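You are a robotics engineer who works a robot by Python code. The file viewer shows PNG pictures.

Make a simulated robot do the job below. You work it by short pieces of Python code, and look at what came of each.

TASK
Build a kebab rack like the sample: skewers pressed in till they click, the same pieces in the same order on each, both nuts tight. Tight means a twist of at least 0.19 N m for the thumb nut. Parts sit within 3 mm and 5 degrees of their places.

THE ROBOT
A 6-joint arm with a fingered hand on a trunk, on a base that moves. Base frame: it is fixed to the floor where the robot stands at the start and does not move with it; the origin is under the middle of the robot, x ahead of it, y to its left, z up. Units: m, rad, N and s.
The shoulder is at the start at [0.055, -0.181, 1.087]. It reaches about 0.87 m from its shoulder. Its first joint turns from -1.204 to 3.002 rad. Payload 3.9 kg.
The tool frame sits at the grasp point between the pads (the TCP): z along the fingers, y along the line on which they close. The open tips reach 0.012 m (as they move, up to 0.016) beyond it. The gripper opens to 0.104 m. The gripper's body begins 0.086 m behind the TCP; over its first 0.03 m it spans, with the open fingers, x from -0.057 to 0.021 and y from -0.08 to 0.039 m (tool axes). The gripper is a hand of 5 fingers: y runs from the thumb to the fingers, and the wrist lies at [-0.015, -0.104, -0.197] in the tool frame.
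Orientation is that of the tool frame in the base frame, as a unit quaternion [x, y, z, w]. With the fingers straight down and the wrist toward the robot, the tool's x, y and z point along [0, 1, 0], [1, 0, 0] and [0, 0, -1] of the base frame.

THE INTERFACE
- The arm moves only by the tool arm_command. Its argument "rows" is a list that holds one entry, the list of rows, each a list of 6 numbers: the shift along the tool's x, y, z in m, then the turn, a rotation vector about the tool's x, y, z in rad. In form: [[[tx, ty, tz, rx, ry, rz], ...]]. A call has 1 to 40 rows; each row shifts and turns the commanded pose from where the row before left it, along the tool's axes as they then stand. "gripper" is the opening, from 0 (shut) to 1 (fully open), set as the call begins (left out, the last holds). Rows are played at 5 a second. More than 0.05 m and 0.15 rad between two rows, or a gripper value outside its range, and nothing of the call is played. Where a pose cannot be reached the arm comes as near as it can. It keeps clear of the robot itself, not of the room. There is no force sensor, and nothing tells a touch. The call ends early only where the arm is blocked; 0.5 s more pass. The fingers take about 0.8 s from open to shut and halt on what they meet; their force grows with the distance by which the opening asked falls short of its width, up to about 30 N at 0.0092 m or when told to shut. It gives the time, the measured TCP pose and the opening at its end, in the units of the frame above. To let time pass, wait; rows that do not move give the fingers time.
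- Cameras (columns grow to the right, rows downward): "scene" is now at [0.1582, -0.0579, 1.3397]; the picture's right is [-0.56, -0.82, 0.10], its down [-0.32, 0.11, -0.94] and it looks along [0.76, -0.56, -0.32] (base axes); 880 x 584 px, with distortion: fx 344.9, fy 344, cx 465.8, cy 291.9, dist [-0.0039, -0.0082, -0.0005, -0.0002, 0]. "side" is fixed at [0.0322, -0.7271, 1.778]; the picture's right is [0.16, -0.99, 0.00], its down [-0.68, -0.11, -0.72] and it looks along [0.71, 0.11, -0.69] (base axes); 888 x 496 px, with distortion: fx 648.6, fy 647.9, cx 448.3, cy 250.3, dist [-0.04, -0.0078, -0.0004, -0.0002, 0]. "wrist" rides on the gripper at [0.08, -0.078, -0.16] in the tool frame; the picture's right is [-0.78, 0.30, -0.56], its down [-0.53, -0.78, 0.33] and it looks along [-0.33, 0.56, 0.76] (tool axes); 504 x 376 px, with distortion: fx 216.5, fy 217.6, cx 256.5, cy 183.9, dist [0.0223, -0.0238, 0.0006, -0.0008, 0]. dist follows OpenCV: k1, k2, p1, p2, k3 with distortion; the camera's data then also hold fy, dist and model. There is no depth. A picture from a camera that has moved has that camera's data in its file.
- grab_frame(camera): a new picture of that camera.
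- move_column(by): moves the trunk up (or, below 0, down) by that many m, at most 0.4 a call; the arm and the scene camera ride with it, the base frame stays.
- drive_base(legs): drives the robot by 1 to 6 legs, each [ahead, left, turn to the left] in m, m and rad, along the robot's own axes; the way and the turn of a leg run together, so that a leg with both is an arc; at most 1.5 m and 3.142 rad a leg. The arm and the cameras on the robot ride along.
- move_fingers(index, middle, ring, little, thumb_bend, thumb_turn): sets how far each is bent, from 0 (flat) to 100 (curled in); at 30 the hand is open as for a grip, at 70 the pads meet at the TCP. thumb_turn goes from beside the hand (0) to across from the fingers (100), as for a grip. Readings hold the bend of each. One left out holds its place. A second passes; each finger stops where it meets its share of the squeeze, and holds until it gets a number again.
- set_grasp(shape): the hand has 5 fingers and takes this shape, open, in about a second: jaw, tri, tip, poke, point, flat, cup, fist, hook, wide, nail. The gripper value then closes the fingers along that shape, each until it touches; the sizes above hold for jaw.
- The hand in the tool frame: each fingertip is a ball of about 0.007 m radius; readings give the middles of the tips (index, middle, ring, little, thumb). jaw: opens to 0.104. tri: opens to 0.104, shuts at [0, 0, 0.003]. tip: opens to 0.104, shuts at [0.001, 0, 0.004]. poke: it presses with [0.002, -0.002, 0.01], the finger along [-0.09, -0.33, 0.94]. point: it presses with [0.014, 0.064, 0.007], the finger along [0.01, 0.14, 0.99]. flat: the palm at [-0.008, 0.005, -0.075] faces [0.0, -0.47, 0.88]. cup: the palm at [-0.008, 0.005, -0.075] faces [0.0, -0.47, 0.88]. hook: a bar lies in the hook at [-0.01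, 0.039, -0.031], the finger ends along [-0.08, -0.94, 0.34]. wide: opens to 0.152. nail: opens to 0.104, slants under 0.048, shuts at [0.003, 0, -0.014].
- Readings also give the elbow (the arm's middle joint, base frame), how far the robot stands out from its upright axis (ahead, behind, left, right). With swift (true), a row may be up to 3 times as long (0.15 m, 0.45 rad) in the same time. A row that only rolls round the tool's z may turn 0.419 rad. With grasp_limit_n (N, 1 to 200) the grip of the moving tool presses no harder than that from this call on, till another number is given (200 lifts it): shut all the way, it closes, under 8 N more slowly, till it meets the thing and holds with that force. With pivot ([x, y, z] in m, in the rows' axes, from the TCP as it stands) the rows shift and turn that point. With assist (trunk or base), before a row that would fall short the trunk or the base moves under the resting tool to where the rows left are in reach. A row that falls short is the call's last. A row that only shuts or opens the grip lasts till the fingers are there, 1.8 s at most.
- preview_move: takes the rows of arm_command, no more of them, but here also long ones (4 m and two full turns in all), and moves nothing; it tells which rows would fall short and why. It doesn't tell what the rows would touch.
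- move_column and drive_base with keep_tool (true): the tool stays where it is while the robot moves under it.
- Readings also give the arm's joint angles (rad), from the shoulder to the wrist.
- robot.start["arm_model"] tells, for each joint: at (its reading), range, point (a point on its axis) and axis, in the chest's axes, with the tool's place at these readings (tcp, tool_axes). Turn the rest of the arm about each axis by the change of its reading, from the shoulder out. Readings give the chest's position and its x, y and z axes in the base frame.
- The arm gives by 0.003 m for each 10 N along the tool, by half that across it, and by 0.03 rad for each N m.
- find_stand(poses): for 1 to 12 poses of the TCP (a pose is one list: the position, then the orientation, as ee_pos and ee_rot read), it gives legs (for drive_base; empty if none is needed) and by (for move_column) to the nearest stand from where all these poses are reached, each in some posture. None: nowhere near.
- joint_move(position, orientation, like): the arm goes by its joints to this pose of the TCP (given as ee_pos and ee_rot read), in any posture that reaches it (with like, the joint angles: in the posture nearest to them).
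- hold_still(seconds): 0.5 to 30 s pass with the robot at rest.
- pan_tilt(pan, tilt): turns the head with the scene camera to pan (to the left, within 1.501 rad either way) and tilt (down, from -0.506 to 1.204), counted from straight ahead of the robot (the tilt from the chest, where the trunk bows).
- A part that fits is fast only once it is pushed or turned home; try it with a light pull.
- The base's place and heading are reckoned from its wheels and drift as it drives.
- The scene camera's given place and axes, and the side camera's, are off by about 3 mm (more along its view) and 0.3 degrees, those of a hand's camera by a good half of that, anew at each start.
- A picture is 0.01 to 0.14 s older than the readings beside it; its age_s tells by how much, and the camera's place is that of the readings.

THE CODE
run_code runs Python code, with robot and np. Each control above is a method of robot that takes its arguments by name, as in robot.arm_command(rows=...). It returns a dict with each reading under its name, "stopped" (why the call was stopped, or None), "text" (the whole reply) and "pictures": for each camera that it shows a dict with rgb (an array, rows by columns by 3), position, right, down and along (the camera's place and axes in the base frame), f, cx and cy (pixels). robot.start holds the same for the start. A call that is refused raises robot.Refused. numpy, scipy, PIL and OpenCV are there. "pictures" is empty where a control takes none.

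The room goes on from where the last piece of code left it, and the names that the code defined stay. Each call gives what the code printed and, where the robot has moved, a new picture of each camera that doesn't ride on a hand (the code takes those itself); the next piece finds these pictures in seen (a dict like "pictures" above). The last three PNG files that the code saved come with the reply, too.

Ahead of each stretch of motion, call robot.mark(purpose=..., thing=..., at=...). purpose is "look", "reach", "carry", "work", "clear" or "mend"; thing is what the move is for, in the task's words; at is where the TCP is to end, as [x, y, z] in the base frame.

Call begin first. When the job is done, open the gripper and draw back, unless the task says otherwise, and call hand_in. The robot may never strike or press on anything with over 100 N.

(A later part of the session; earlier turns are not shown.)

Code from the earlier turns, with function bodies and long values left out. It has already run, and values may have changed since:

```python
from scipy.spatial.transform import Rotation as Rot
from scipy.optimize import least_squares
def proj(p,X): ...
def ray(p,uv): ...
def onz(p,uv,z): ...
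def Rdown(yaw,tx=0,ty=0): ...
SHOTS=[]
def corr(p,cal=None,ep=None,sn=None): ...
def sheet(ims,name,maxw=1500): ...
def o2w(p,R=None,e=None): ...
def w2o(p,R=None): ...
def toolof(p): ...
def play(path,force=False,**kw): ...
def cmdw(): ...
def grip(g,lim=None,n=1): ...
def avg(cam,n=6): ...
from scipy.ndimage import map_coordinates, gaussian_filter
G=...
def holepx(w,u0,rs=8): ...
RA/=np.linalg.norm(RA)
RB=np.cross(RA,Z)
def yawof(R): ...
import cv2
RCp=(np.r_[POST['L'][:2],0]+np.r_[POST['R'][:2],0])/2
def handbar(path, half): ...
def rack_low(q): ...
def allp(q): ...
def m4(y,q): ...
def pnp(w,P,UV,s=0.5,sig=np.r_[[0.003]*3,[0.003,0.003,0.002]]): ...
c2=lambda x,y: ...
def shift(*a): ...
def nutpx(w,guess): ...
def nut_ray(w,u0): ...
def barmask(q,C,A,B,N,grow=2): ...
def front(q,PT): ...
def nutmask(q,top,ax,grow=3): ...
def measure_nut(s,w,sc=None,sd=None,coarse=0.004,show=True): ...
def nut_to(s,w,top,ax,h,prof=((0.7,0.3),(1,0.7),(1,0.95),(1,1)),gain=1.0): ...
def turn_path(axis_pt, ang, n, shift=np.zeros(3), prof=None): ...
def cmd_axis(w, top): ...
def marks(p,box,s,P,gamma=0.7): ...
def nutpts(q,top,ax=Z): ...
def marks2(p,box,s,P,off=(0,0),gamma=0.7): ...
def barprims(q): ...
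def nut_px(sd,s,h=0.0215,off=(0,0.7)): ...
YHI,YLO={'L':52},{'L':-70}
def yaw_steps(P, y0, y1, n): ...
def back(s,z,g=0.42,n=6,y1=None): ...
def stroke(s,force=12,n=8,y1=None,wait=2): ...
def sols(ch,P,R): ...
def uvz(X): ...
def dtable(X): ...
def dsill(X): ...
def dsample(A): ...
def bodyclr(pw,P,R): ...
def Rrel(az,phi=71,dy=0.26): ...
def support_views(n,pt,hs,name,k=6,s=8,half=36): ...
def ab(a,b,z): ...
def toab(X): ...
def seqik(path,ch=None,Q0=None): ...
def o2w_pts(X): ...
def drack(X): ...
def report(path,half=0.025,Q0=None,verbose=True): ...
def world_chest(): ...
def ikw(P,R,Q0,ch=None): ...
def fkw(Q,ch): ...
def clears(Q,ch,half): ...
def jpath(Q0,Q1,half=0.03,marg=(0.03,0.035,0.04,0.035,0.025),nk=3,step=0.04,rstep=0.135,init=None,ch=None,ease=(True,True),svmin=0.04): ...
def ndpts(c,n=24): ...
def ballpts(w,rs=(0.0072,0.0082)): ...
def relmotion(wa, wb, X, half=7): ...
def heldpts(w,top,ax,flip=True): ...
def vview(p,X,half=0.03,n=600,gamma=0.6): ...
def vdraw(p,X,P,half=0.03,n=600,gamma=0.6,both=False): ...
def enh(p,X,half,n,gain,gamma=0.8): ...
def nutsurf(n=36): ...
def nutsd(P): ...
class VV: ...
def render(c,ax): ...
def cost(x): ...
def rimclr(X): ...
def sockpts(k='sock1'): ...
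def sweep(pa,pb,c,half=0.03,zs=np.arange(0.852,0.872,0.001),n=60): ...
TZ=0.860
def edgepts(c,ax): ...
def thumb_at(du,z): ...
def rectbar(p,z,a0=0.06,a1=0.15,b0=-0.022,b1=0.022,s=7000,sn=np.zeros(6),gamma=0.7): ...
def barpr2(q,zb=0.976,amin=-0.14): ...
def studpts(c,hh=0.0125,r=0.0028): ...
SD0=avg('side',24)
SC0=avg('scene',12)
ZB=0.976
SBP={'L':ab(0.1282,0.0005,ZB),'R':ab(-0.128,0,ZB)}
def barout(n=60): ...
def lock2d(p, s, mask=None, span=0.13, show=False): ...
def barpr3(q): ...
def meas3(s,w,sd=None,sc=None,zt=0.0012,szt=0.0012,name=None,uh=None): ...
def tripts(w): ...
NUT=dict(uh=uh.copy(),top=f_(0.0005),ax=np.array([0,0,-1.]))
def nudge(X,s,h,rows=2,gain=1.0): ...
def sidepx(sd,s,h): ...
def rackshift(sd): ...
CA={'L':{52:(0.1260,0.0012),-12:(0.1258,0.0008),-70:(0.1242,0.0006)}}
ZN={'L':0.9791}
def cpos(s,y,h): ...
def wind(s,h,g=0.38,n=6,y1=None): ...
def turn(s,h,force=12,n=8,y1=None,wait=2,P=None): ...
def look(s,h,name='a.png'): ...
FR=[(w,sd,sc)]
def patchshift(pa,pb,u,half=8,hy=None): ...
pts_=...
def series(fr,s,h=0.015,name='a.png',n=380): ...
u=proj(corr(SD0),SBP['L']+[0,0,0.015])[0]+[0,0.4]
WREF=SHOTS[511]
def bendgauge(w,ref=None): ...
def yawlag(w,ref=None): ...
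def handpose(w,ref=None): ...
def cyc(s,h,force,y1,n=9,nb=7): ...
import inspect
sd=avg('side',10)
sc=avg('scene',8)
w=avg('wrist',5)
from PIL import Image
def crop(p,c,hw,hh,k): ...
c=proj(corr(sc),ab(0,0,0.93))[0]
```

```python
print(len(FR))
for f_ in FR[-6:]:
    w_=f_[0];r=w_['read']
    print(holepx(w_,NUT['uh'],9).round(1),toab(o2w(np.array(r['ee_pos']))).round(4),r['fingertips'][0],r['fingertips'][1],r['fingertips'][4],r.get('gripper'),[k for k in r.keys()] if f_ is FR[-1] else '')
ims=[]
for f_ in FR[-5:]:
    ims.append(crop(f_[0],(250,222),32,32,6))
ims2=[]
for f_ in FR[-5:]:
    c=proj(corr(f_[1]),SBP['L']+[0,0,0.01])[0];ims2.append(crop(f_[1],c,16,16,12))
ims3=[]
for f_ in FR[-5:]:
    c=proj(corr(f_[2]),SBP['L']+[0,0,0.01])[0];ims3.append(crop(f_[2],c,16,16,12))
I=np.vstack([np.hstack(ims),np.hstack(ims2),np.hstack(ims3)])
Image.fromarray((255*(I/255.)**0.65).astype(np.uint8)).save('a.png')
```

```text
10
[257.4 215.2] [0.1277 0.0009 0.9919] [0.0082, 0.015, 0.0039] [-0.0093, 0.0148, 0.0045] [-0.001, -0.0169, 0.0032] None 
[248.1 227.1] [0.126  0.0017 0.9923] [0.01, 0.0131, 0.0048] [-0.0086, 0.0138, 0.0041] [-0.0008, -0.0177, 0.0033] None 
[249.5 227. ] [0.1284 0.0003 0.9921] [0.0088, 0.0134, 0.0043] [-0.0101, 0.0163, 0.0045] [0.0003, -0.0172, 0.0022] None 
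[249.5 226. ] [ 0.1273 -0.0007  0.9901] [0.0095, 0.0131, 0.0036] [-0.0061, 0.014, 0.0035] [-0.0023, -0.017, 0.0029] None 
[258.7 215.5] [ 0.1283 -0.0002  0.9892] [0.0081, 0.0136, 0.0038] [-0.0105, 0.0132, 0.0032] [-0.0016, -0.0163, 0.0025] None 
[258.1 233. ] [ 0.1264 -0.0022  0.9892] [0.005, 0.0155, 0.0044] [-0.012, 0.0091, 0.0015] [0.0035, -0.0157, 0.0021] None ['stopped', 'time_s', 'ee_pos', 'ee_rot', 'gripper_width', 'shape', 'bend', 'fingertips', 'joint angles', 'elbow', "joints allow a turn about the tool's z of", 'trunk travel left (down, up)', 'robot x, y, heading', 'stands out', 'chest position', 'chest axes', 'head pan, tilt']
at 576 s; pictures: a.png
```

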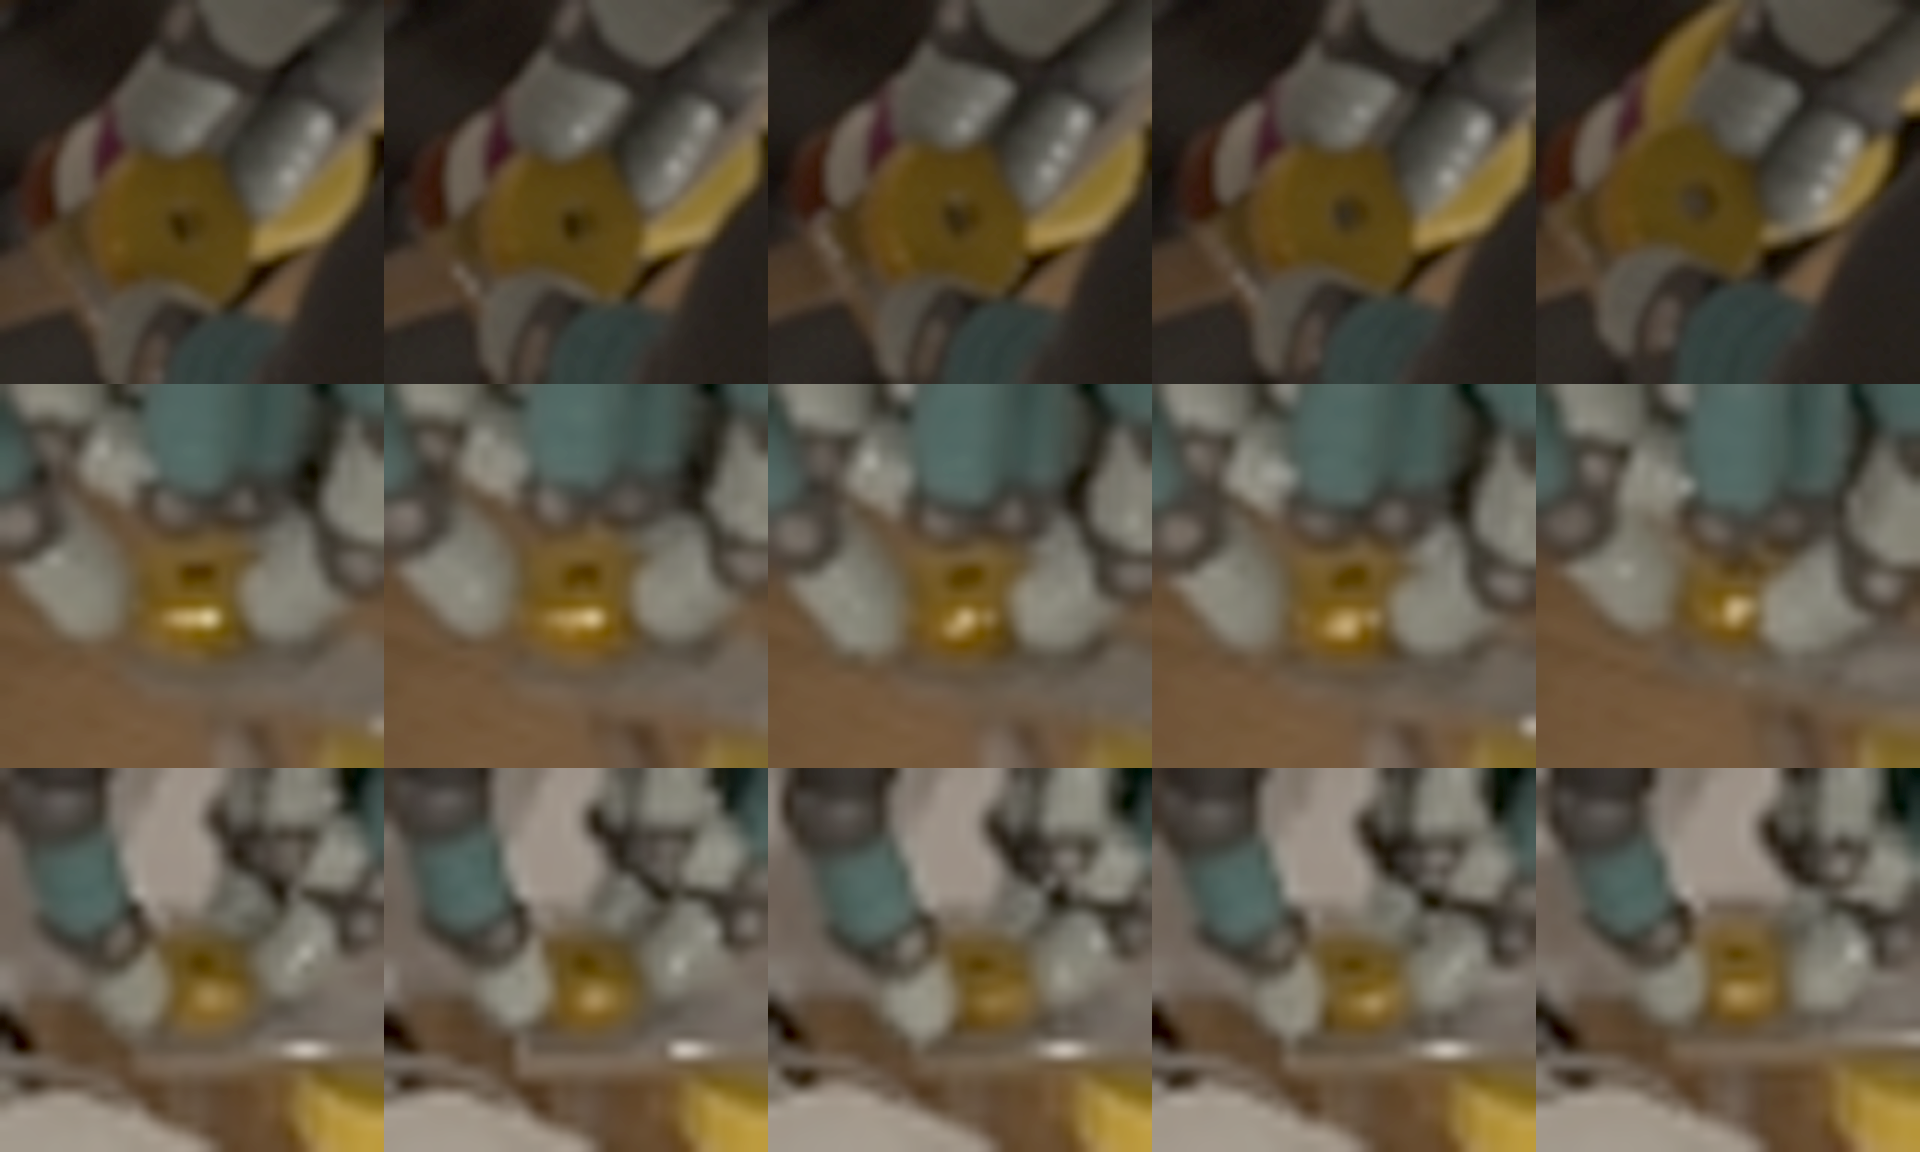

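```python
for i,f_ in enumerate(FR):
    w_=f_[0];r=w_['read']
    print(i,round(r['time_s'],1),r['gripper_width'],bendgauge(w_),*handpose(w_))
    print('    ',r['joint angles'],r['bend'], np.round(yawof(Rot.from_quat(r['ee_rot']).as_matrix()) if 'Rot' in globals() else 0,2))
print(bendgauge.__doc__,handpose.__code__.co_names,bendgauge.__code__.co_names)
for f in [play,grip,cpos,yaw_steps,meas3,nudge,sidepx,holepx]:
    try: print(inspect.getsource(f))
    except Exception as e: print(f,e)
```

```text
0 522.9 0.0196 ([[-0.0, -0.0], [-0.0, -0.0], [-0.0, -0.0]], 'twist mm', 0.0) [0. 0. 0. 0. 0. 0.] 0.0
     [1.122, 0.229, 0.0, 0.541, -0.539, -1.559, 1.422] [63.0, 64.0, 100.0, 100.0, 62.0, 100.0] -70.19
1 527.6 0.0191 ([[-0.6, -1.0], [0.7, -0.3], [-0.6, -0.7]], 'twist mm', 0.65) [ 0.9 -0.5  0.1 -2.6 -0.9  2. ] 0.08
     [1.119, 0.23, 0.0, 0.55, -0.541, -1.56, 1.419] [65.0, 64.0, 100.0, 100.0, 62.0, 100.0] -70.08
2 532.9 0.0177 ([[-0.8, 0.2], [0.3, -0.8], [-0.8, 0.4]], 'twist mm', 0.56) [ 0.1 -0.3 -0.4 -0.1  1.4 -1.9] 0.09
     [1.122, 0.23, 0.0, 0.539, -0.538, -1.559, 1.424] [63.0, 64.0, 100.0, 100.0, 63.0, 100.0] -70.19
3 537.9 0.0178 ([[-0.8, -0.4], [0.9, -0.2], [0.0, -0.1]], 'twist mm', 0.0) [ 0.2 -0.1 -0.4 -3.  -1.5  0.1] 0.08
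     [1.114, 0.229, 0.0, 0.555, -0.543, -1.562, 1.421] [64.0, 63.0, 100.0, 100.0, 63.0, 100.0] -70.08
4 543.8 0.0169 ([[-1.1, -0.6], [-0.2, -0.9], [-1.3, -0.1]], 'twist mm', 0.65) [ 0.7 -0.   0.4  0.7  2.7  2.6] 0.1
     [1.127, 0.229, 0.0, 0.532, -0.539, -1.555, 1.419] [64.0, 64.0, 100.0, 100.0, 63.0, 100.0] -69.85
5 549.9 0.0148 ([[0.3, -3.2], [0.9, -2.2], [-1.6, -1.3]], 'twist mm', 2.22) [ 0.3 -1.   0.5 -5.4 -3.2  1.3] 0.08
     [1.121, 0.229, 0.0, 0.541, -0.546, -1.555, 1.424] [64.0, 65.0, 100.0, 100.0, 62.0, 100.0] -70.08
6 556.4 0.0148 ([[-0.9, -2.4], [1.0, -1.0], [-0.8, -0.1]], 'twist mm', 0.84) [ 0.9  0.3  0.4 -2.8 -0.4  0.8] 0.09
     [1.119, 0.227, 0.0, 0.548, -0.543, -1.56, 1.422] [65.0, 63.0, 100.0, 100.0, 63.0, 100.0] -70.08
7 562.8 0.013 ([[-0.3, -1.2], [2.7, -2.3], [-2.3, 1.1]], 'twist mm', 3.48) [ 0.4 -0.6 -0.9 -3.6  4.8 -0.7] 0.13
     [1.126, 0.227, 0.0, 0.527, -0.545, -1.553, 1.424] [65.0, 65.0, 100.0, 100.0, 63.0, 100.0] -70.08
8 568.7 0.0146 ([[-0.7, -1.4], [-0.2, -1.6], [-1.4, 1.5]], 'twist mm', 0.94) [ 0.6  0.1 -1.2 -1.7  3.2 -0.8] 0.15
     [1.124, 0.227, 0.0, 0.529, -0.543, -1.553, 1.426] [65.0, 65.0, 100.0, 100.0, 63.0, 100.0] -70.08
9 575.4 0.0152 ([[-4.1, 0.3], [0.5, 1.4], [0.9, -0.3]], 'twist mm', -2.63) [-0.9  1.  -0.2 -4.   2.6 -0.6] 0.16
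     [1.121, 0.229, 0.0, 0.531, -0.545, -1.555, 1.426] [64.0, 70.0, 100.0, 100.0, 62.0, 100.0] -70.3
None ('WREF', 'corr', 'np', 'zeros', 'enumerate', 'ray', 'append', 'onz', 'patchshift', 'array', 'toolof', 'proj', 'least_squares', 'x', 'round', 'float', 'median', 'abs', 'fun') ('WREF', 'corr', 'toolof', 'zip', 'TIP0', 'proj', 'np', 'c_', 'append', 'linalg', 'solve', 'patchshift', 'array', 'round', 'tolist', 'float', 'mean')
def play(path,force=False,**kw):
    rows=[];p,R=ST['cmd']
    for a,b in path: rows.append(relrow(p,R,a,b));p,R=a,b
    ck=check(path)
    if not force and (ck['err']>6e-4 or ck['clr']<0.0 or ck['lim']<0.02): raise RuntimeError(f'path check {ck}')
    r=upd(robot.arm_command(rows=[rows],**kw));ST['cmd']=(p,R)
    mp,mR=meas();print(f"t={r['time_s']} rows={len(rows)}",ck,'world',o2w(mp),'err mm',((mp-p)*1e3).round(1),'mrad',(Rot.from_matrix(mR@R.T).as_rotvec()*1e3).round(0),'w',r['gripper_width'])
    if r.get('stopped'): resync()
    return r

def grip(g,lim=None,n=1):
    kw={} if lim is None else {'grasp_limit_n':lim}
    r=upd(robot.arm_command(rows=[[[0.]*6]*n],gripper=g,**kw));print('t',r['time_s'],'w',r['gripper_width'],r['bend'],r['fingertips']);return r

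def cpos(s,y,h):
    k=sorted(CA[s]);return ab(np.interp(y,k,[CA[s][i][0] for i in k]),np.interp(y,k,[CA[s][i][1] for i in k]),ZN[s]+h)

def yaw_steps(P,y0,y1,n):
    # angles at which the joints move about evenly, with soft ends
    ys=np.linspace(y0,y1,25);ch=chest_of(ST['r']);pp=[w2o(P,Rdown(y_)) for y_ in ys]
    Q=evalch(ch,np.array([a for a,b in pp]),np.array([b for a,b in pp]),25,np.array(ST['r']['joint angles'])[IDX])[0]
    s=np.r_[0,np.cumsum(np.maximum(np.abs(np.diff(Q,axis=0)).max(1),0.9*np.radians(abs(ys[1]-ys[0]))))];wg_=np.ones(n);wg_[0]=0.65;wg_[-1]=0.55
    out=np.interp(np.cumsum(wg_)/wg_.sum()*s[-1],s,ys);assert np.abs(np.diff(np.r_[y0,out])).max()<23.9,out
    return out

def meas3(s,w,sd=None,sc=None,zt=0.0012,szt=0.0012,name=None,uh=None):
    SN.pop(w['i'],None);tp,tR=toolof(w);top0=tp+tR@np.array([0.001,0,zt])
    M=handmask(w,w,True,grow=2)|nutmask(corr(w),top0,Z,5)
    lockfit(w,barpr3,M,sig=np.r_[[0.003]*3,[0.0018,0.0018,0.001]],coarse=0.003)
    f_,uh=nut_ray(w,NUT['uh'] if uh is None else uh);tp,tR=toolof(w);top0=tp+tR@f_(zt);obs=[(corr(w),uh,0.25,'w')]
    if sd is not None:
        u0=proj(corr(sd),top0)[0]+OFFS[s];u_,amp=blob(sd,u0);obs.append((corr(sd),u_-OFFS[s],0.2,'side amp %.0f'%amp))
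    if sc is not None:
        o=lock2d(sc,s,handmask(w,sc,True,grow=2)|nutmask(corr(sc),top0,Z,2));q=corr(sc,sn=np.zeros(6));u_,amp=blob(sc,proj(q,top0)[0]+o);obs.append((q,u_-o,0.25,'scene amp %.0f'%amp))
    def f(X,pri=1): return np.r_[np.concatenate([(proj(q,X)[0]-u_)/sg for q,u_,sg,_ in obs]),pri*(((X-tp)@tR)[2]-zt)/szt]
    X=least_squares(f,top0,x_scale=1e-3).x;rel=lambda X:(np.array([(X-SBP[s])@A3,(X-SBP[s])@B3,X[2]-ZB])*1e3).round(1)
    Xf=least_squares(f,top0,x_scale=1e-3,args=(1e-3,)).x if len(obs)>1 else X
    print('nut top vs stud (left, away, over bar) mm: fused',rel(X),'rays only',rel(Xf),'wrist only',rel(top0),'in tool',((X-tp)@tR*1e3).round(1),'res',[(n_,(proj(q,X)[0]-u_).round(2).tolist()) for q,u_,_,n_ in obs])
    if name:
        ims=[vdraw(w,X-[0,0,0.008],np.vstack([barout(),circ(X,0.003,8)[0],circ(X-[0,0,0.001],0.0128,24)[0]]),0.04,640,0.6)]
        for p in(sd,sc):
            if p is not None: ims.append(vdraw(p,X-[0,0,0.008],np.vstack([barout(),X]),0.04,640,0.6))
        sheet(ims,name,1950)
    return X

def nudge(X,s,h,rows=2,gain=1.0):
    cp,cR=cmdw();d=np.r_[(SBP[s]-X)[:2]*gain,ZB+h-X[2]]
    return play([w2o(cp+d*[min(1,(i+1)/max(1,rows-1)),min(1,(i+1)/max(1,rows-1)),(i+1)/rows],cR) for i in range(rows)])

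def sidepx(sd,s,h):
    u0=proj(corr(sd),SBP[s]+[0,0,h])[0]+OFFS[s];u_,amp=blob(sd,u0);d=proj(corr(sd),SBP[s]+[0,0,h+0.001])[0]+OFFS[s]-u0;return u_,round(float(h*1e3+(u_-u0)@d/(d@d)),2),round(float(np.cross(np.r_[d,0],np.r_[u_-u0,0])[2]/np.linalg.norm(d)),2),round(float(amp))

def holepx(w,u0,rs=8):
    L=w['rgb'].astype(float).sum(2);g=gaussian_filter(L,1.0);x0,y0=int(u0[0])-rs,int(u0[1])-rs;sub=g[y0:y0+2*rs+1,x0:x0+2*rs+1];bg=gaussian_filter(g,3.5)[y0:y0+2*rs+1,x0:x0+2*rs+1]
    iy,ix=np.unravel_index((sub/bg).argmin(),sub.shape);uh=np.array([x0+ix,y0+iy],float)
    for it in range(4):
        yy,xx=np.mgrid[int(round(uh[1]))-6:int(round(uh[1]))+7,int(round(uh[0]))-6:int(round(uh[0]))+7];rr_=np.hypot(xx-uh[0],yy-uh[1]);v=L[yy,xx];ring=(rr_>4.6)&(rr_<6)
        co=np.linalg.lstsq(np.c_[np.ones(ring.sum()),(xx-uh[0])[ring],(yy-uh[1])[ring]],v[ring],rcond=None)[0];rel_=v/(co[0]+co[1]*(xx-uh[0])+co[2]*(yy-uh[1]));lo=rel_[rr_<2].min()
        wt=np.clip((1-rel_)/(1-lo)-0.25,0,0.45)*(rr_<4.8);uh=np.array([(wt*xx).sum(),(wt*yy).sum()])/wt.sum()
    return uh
at 576 s; pictures: none, as the robot has not moved
```

```python
print(CA,ZN,YHI,YLO)
wind('L',0.0142,n=7,y1=45)
sd=avg('side',12);sc=avg('scene',6);w=avg('wrist',6)
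def rackfit(sd,ref=None,verbose=True):
    ref=SD0 if ref is None else ref;q=corr(ref);P=[];D=[]
    for k,X in RP0.items():
        u_=proj(q,X)[0];d=patchshift(ref,sd,u_);P.append(X);D.append(d)
    P=np.array(P);D=np.array(D)
    def mv(x,P):
        c=np.r_[RC0,0];return (P-c)@Rot.from_rotvec([0,0,x[2]]).as_matrix().T+c+np.r_[x[0]*RA0+x[1]*RB0,0]
    f=lambda x:(proj(q,mv(x,P))-proj(q,P)-D).ravel()
    r=least_squares(f,np.zeros(3),x_scale=[1e-3,1e-3,1e-2],loss='soft_l1',f_scale=0.05)
    if verbose: print('rack left/away mm',(r.x[:2]*1e3).round(2),'turn deg',np.degrees(r.x[2]).round(2),'res',dict(zip(RP0,f(r.x).reshape(-1,2).round(2).tolist())))
    return r.x,mv
RC0=np.array(RCp[:2]).copy();RA0=np.array(RA[:2]).copy();RB0=np.array(RB[:2]).copy();SBP0={k:v.copy() for k,v in SBP.items()}
RP0={k:pts_[k] for k in ['post R','stack4','stack2','stack1','baseL','baseR']};RP0['stack3']=ab(-0.028,0,0.92);RP0['backR']=ab(-0.141,0.045,0.868);RP0['backL']=ab(0.141,0.045,0.868)
x,mv=rackfit(sd)
for s in 'LR': print(s,(toab(mv(x,SBP0[s][None])[0])*1e3).round(2))
X=SBP['L']+[0,0,0.013]
sheet([vview(w,X,0.035,640)[0],vdraw(sd,X,np.array([X]),0.035,640),vdraw(sc,X,np.vstack([barout(),X]),0.035,640,0.6)],'a.png',1950)
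```

```text
{'L': {52: (0.1256, 0.0005), -70: (0.126, 0.0005)}} {'L': 0.9791} {'L': 52} {'L': -70}
t=577.9 rows=8 {'err': 0.0, 'sv': 0.036, 'clr': 0.038, 'lim': 0.46, 'dq': 0.34} world [ 1.0224 -0.1513  0.9917] err mm [-0.4  2.6 -1.6] mrad [-2. -6.  7.] w 0.0411
rack left/away mm [0.97 0.8 ] turn deg -0.24 res {'post R': [-0.01, -0.05], 'stack4': [-0.02, -0.02], 'stack2': [0.07, 0.02], 'stack1': [-0.02, 0.02], 'baseL': [0.03, 0.15], 'baseR': [-0.03, -0.02], 'stack3': [-0.13, 0.01], 'backR': [0.03, 0.01], 'backL': [0.05, -0.03]}
L [129.17   1.83 976.  ]
R [-127.02    0.28  976.  ]
at 578 s; pictures: scene, side, a.png
```

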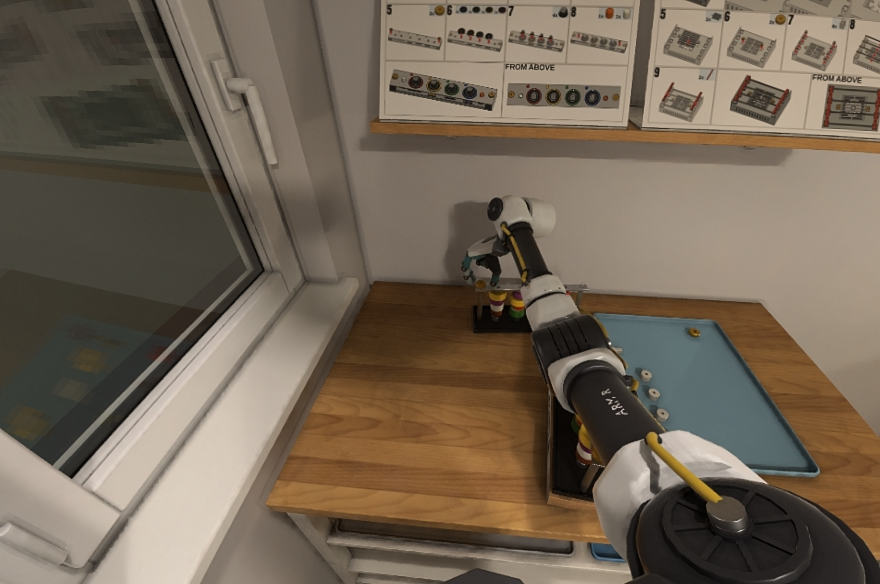

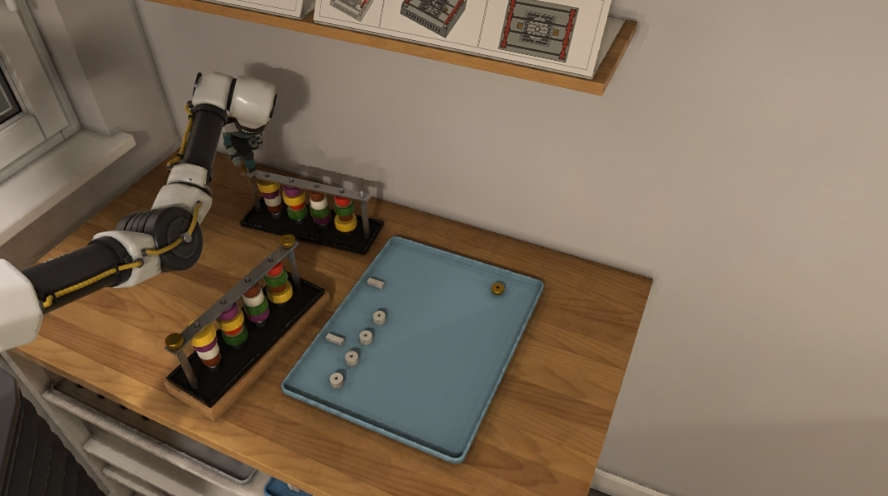

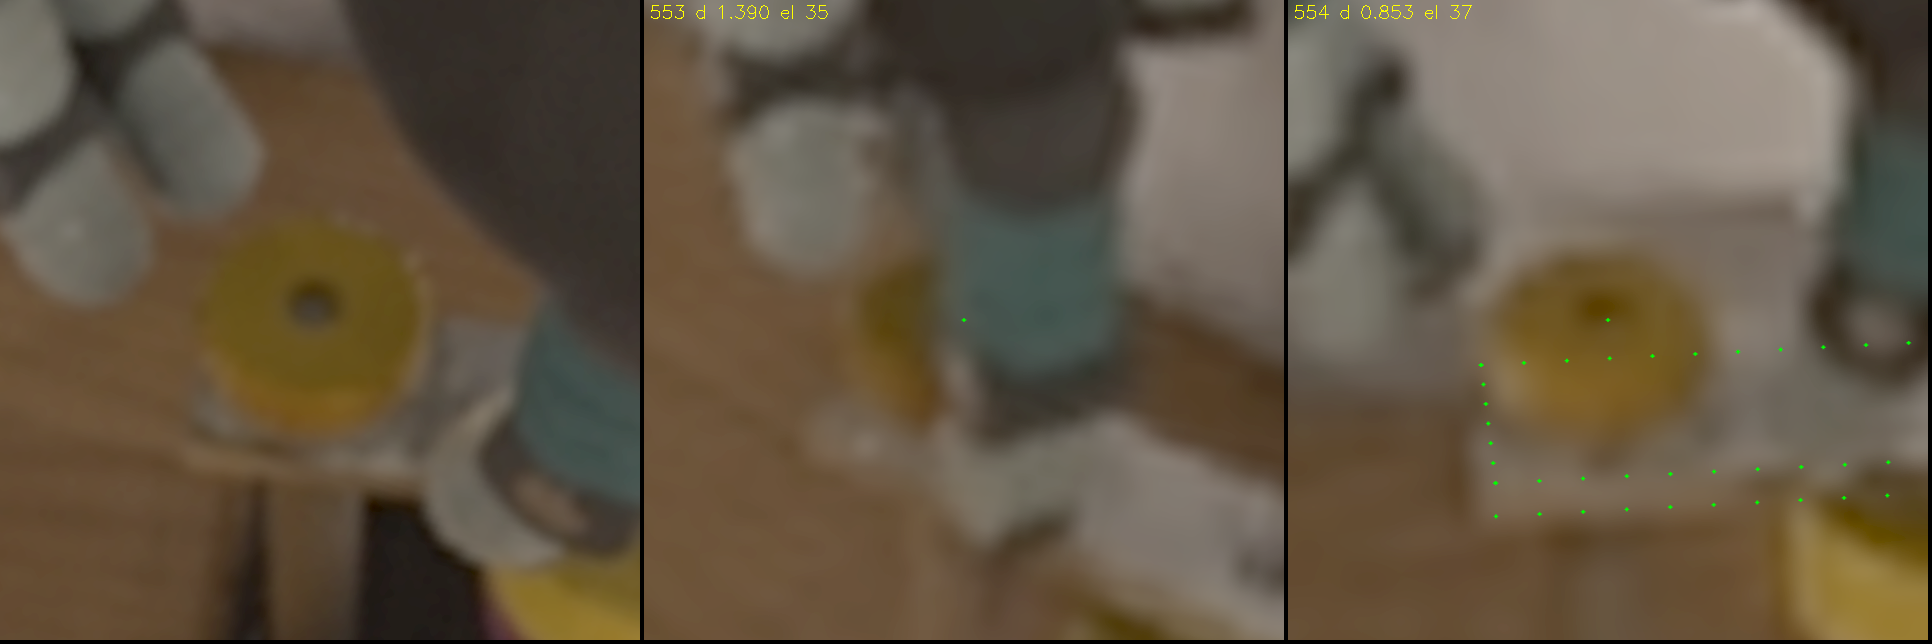

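```python
SH=x.copy()
for s in 'LR': SBP[s]=mv(SH,SBP0[s][None])[0]
CA['L']={52:(0.1266,0.0018),-70:(0.127,0.0018)}
w=avg('wrist',25);WOPEN=w
def rectnut(w,u0,ztop,half=0.018,n=360):
    q=corr(w);Xc=onz(q,u0,ztop);tp,tR=toolof(w);g=np.linspace(-half,half,n);xx,yy=np.meshgrid(g,g)
    P=Xc+xx[...,None]*tR[:,0]+yy[...,None]*tR[:,1];uv=proj(q,P.reshape(-1,3)).reshape(n,n,2)
    return np.stack([map_coordinates(w['rgbf'][...,c],[uv[...,1],uv[...,0]],order=3) for c in range(3)],-1),(Xc-tp)@tR
def nutcen(w,ztop,u0=(249,225)):
    # centre of the stud seen in the hole: the least yellow spot inside the nut
    I=w['rgbf'];yel=gaussian_filter((I[...,0]+I[...,1])/2-I[...,2],0.8);x0,y0=int(u0[0])-7,int(u0[1])-7;sub=yel[y0:y0+15,x0:x0+15]-gaussian_filter(yel,3)[y0:y0+15,x0:x0+15]
    iy,ix=np.unravel_index(sub.argmin(),sub.shape);uh=np.array([x0+ix,y0+iy],float)
    for it in range(4):
        yy,xx=np.mgrid[int(round(uh[1]))-6:int(round(uh[1]))+7,int(round(uh[0]))-6:int(round(uh[0]))+7];rr_=np.hypot(xx-uh[0],yy-uh[1]);v=yel[yy,xx];bg=np.median(v[(rr_>5)&(rr_<6.5)])
        wt=np.clip((bg-v)/(bg-v[rr_<2].min())-0.2,0,0.6)*(rr_<5);uh=np.array([(wt*xx).sum(),(wt*yy).sum()])/wt.sum()
    return uh
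uh=nutcen(w,ZB+0.0135);print(uh)
im,xt=rectnut(w,uh,ZB+0.0135,n=720);print('nut in tool',(xt*1e3).round(1))
ims=[im]
for f_ in FR[-3:]:
    uh=nutcen(f_[0],0);im_,xt=rectnut(f_[0],uh,ZB+0.0135,n=720);ims.append(im_);print(uh.round(1),(xt*1e3).round(1))
I=np.vstack([np.hstack(ims[:2]),np.hstack(ims[2:])]);Image.fromarray((255*np.clip(I/170.,0,1)**0.8).astype(np.uint8)).save('a.png')
```

```text
[251.6444 225.1525]
nut in tool [-1.   0.5  1.9]
[249.2 225.9] [ 1.8 -2.1  0.4]
[250.1 225.3] [ 1.4 -1.3 -0.1]
[244.3 223.2] [ 7.7 -2.8 -0.6]
at 578 s; pictures: a.png
```

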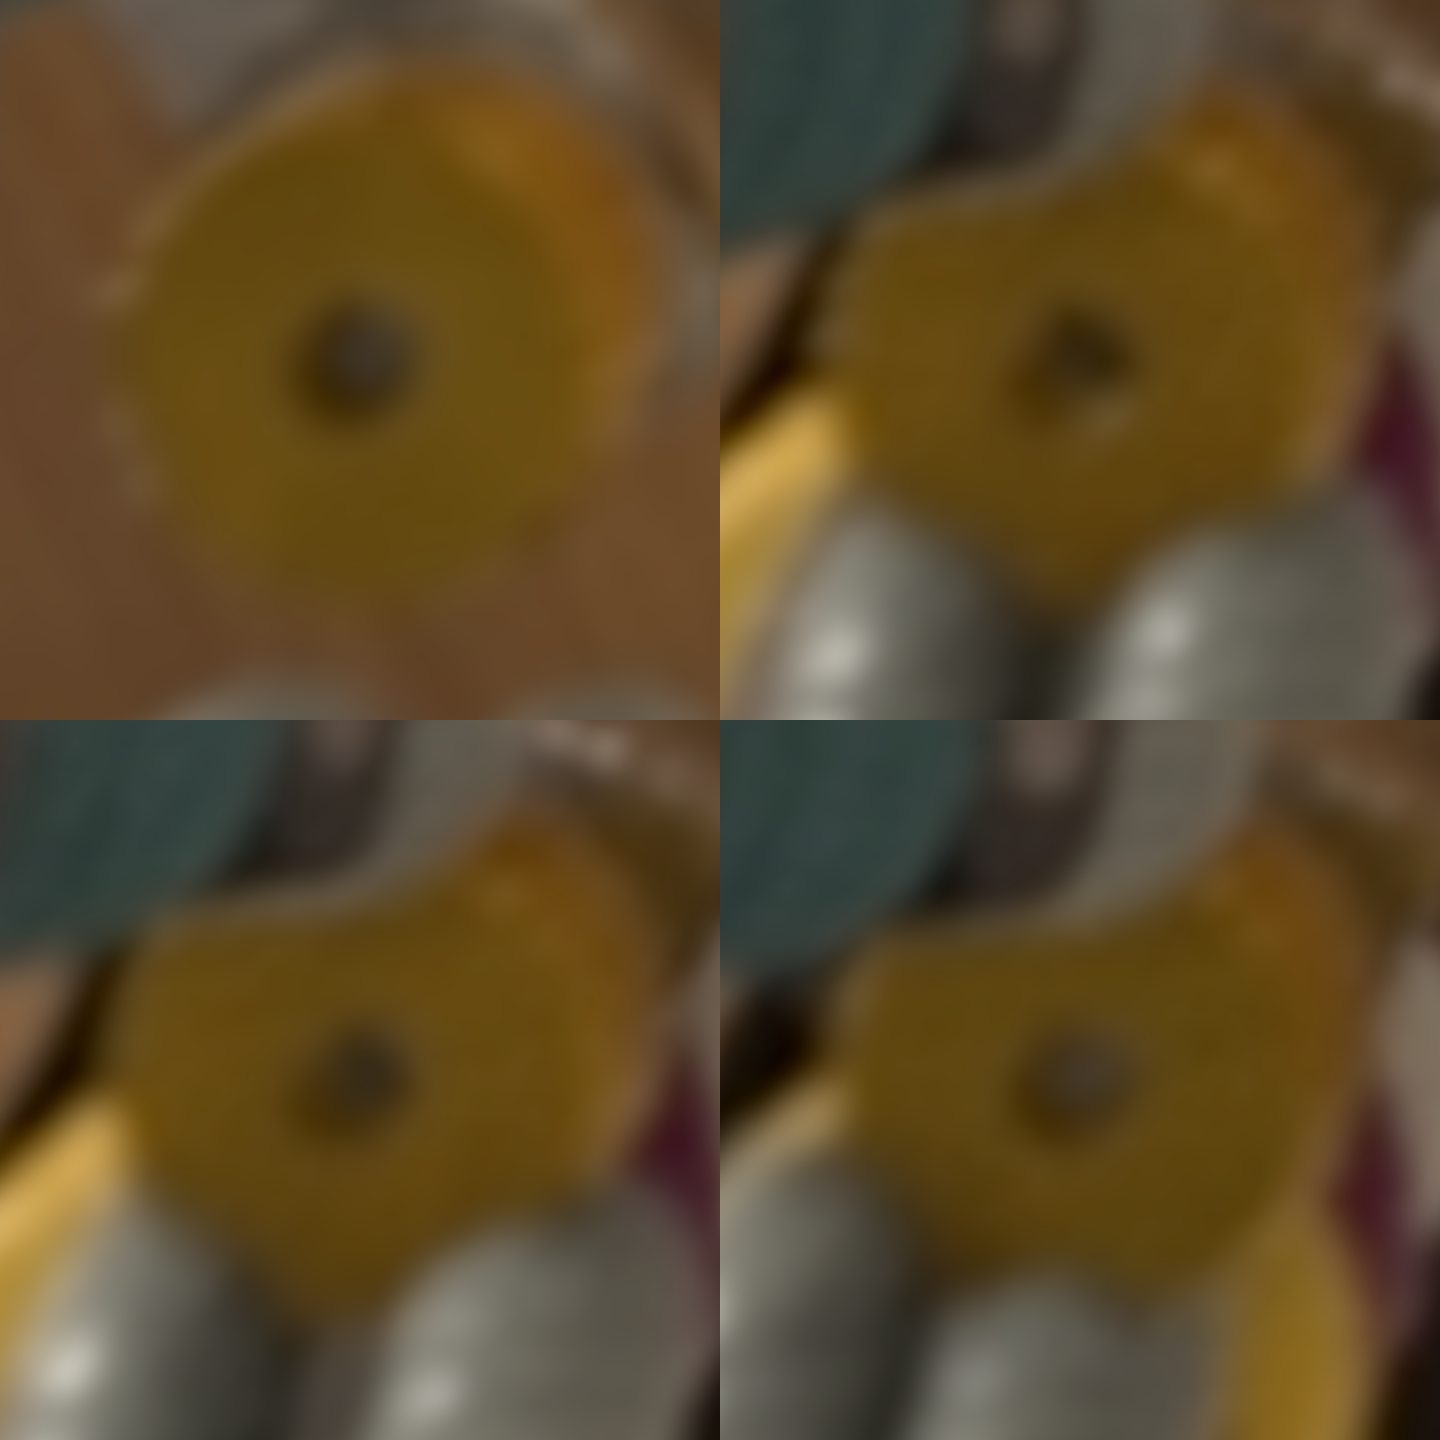

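```python
CA['L']={52:(0.1266,0.0018),-70:(0.1275,0.0026)}
def twistmm(r):
    t=np.array(r['fingertips']);return round(float(((t[0,0]+t[1,0])/2-t[4,0])*1e3),1)
def seg(s,h,y1,force,n,wait=0):
    cp,cR=cmdw();y0=yawof(cR);ys=yaw_steps(cpos(s,y0,h),y0,y1,n) if n>1 else [y1]
    path=[w2o(cpos(s,y0,h),Rdown(y0))]*wait+[w2o(cpos(s,y_,h),Rdown(y_)) for y_ in ys]
    robot.mark(purpose='work',thing='thumb nut',at=[round(float(a_),4) for a_ in path[-1][0]]);r=play(path,gripper=0,grasp_limit_n=force)
    sd=avg('side',8);w=avg('wrist',6);x,_=rackfit(sd,verbose=False);uh=nutcen(w,0)
    G.append((w,sd,y1,force))
    print('   yaw',y1,'twist',twistmm(w['read']),[w['read']['fingertips'][i] for i in(0,1,4)],'nut px',uh.round(1),'rack',(x[:2]*1e3).round(2),np.degrees(x[2]).round(2))
    return x,twistmm(w['read']),uh
G=[]
def show(G,s,name='a.png'):
    a=[];b=[]
    for w,sd,y,f in G:
        a.append(crop(w,(250,222),32,32,6));b.append(crop(sd,proj(corr(sd),SBP[s]+[0,0,0.01])[0],16,16,12))
    I=np.vstack([np.hstack(a),np.hstack(b)]);Image.fromarray((255*(I/255.)**0.65).astype(np.uint8)).save(name)
for y1,wt in[(8,3),(-31,0),(-70,0)]:
    x,tw,uh=seg('L',0.0142,y1,20,3,wt)
    if np.abs(x[:2]-SH[:2]).max()>0.0006 or abs(x[2]-SH[2])>0.004 or abs(tw)>5: print('halt');break
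show(G,'L')
if y1==-70: print(bendgauge(G[-1][0]),*handpose(G[-1][0]))
```

```text
t=579.5 rows=6 {'err': 0.0, 'sv': 0.047, 'clr': 0.038, 'lim': 0.59, 'dq': 0.35} world [ 1.0251 -0.1494  0.9916] err mm [ 0.5  3.5 -1.7] mrad [ 6.  0. -3.] w 0.0161
   yaw 8 twist -0.4 [[0.009, 0.0126, 0.004], [-0.0084, 0.0167, 0.0041], [0.0007, -0.0171, 0.0029]] nut px [250.9 227. ] rack [1.   0.82] -0.24
t=580.7 rows=3 {'err': 0.0, 'sv': 0.08, 'clr': 0.043, 'lim': 0.58, 'dq': 0.3} world [ 1.0268 -0.1493  0.9913] err mm [ 1.9  3.3 -2. ] mrad [ 4. -2. -4.] w 0.0156
   yaw -31 twist 0.1 [[0.0092, 0.0141, 0.003], [-0.0084, 0.0167, 0.0041], [0.0003, -0.0154, 0.001]] nut px [250.8 226.8] rack [1.01 0.83] -0.26
t=581.7 rows=3 {'err': 0.0, 'sv': 0.034, 'clr': 0.092, 'lim': 0.44, 'dq': 0.33} world [ 1.0275 -0.1507  0.9908] err mm [ 2.3  1.7 -2.5] mrad [-1. -6. -0.] w 0.0157
   yaw -70 twist 0.1 [[0.0091, 0.013, 0.0036], [-0.0084, 0.0167, 0.0041], [0.0003, -0.0154, 0.001]] nut px [250.8 226.8] rack [0.98 0.62] -0.14
([[-0.7, -2.2], [0.5, -0.1], [-0.3, 1.1]], 'twist mm', 0.19) [ 2.4  0.2 -1.1 -1.1 -5.4  7.3] 0.4
at 582 s; pictures: scene, side, a.png
```

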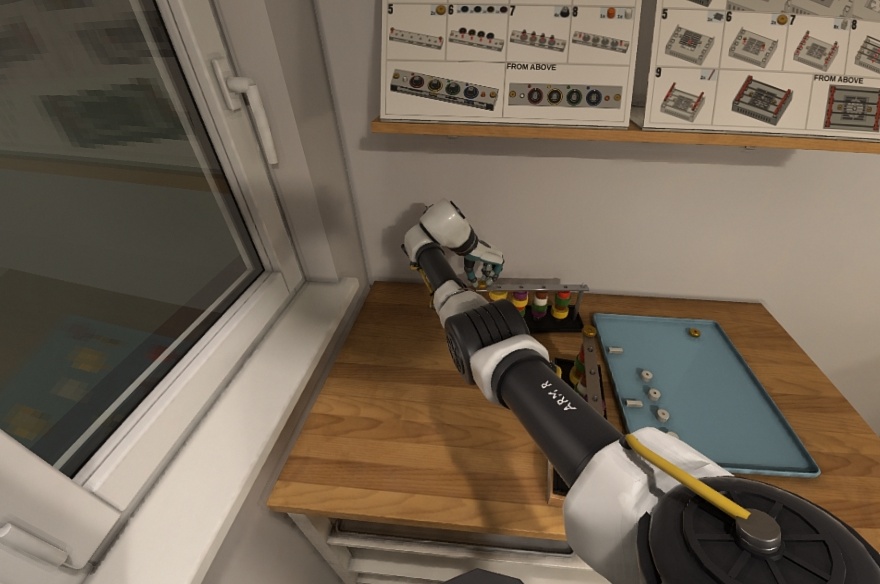

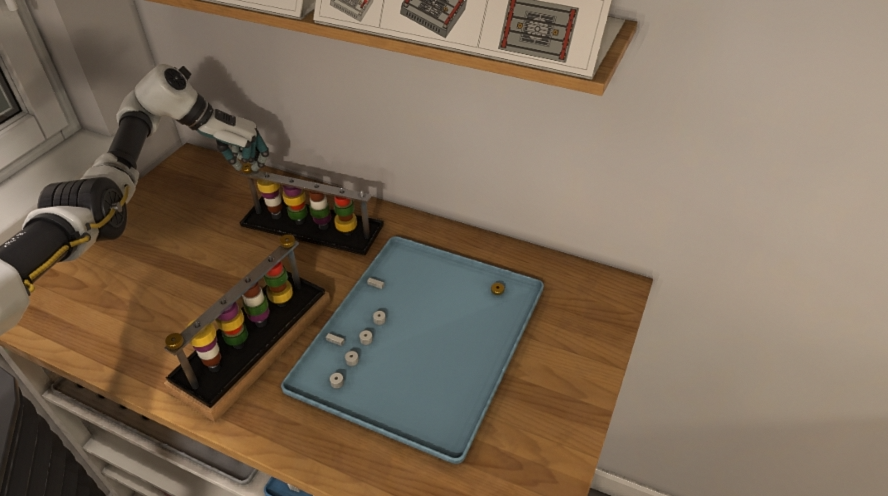

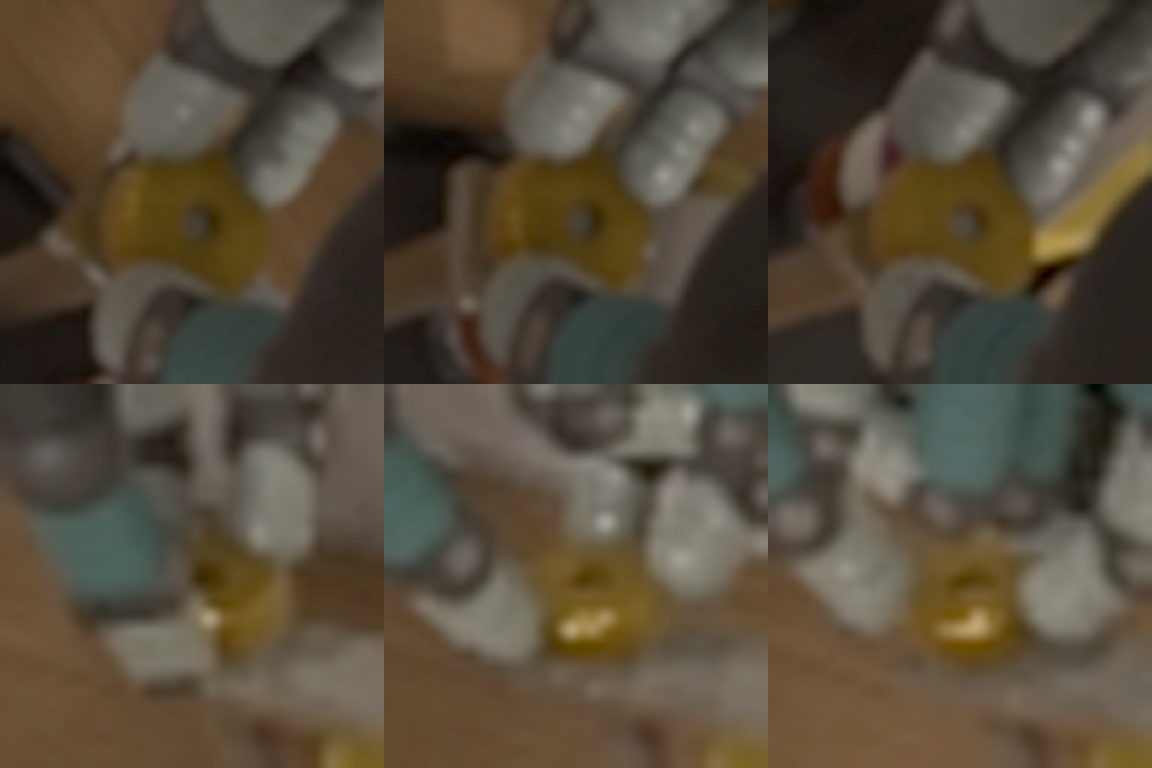

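```python
def lk(pa,pb,us):
    g=lambda p:np.clip(60*np.log(p['rgbf'].mean(2)+8)-100,0,255)
    hp=lambda I:np.clip(128+5*(I-cv2.GaussianBlur(I,(0,0),5)),0,255).astype(np.uint8)
    v,st,er=cv2.calcOpticalFlowPyrLK(hp(g(pa)),hp(g(pb)),np.float32(us),None,winSize=(17,17),maxLevel=1,criteria=(3,50,0.001));return v,st.ravel(),er.ravel()
def ref_pts(w):
    # fixed background: table top left of the rack, tray, far kitchen
    q=corr(w);L=np.log(w['rgbf'].mean(2)+8).astype(np.float32);M=np.zeros(L.shape,np.uint8)
    cv2.fillPoly(M,[np.int32([[5,185],[80,172],[140,215],[190,295],[260,295],[320,340],[335,370],[5,370]])],1)
    cv2.fillPoly(M,[np.int32([[352,98],[425,78],[498,40],[498,225],[450,215],[400,190],[360,150]])],1)
    us=cv2.goodFeaturesToTrack(cv2.GaussianBlur(L,(0,0),0.8),150,0.0003,9,mask=M,blockSize=7)[:,0];P=[]
    for u_ in us:
        X=onz(q,u_,TZ)
        if u_[0]>372+(u_[1]-110)*0.55: o,d=ray(q,u_);X=o+d/np.linalg.norm(d)*2.5
        P.append(X)
    return us,np.array(P)
US,PS=ref_pts(WREF)
def handpose2(w,ref=WREF,US=US,PS=PS):
    q=corr(ref);v,st,er=lk(ref,w,US);tp,tR=toolof(ref);ok=st>0
    def f(x):
        Pt=(PS-tp)@tR;Pn=(Pt-x[:3])@Rot.from_rotvec(x[3:]).as_matrix();return (proj(q,Pn@tR.T+tp)-v)[ok].ravel()
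    r=least_squares(f,np.zeros(6),x_scale=1e-3,loss='cauchy',f_scale=0.1);return (r.x*1e3).round(1),round(float(np.median(np.abs(r.fun))),2)
for i,f_ in enumerate(FR): print(i,*handpose2(f_[0]))
print('now',*handpose2(G[-1][0]))
```

```text
0 [-0.  0.  0.  0.  0.  0.] 0.0
1 [ 0.8  0.9 -0.3 -2.9  0.5 -1.8] 0.08
2 [-0.1  0.4  0.6  0.4 -1.8  2.3] 0.07
3 [ 0.3  0.4  0.5 -3.1  0.1  0.3] 0.07
4 [ 0.1 -0.1 -0.   1.3 -2.3 -3.4] 0.08
5 [-0.8  0.8 -0.2 -6.8  1.7 -1.9] 0.11
6 [ 0.4  0.1 -0.  -3.  -0.3 -1. ] 0.08
7 [-1.1  0.3  2.1 -2.3 -6.2 -0.1] 0.1
8 [-0.6 -0.3  2.5 -0.7 -4.3  0.1] 0.08
9 [-3.   1.4  2.3 -2.9 -4.7  1.3] 0.12
now [ 4.6  0.3  1.2 -0.7  3.1 -7.4] 0.13
at 582 s; pictures: none, as the robot has not moved
```

```python
w=G[-1][0];v,st,er=lk(WREF,w,US)
im=cv2.resize(np.clip(w['rgbf']*1.3,0,255).astype(np.uint8),None,fx=3,fy=3,interpolation=cv2.INTER_CUBIC)
for a_,b_,X in zip(US,v,PS):
    cv2.arrowedLine(im,tuple((a_*3).astype(int).tolist()),tuple((a_*3+(b_-a_)*20).astype(int).tolist()),(0,255,0) if abs(X[2]-TZ)<1e-4 else (255,0,0),1)
Image.fromarray(im).save('a.png')
for f_ in [FR[0],FR[8],FR[9],G[-1]]:
    r=f_[0]['read'];print(r['ee_pos'],r['ee_rot'],r['joint angles'],r['chest position'],r['chest axes'],r['robot x, y, heading'],f_[0].get('age_s'))
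```

```text
[1.0218, -0.1497, 0.9922] [0.985, 0.172, 0.002, 0.0] [1.122, 0.229, 0.0, 0.541, -0.539, -1.559, 1.422] [0.2501, 0.0227, 1.2767] [[0.9138, 0.4057, -0.0193], [-0.4057, 0.914, 0.0028], [0.0188, 0.0053, 0.9998]] [0.2694, 0.0348, 0.42] 0.039
[1.0212, -0.1505, 0.9892] [0.985, 0.173, 0.0, 0.0] [1.124, 0.227, 0.0, 0.529, -0.543, -1.553, 1.426] [0.2492, 0.0228, 1.2774] [[0.9138, 0.4057, -0.0191], [-0.4057, 0.914, 0.0028], [0.0186, 0.0052, 0.9998]] [0.2694, 0.0348, 0.42] 0.027
[1.0189, -0.152, 0.9892] [0.985, 0.171, -0.001, 0.001] [1.121, 0.229, 0.0, 0.531, -0.545, -1.555, 1.426] [0.2488, 0.0223, 1.2768] [[0.9138, 0.4058, -0.018], [-0.4058, 0.914, 0.0027], [0.0176, 0.0049, 0.9998]] [0.2693, 0.0349, 0.42] 0.023
[1.0261, -0.15, 0.9908] [0.985, 0.174, 0.003, 0.001] [1.141, 0.227, 0.0, 0.501, -0.545, -1.532, 1.431] [0.2498, 0.0236, 1.2775] [[0.9138, 0.4056, -0.02], [-0.4056, 0.914, 0.0028], [0.0194, 0.0056, 0.9998]] [0.2694, 0.0348, 0.42] 0.049
at 582 s; pictures: a.png
```

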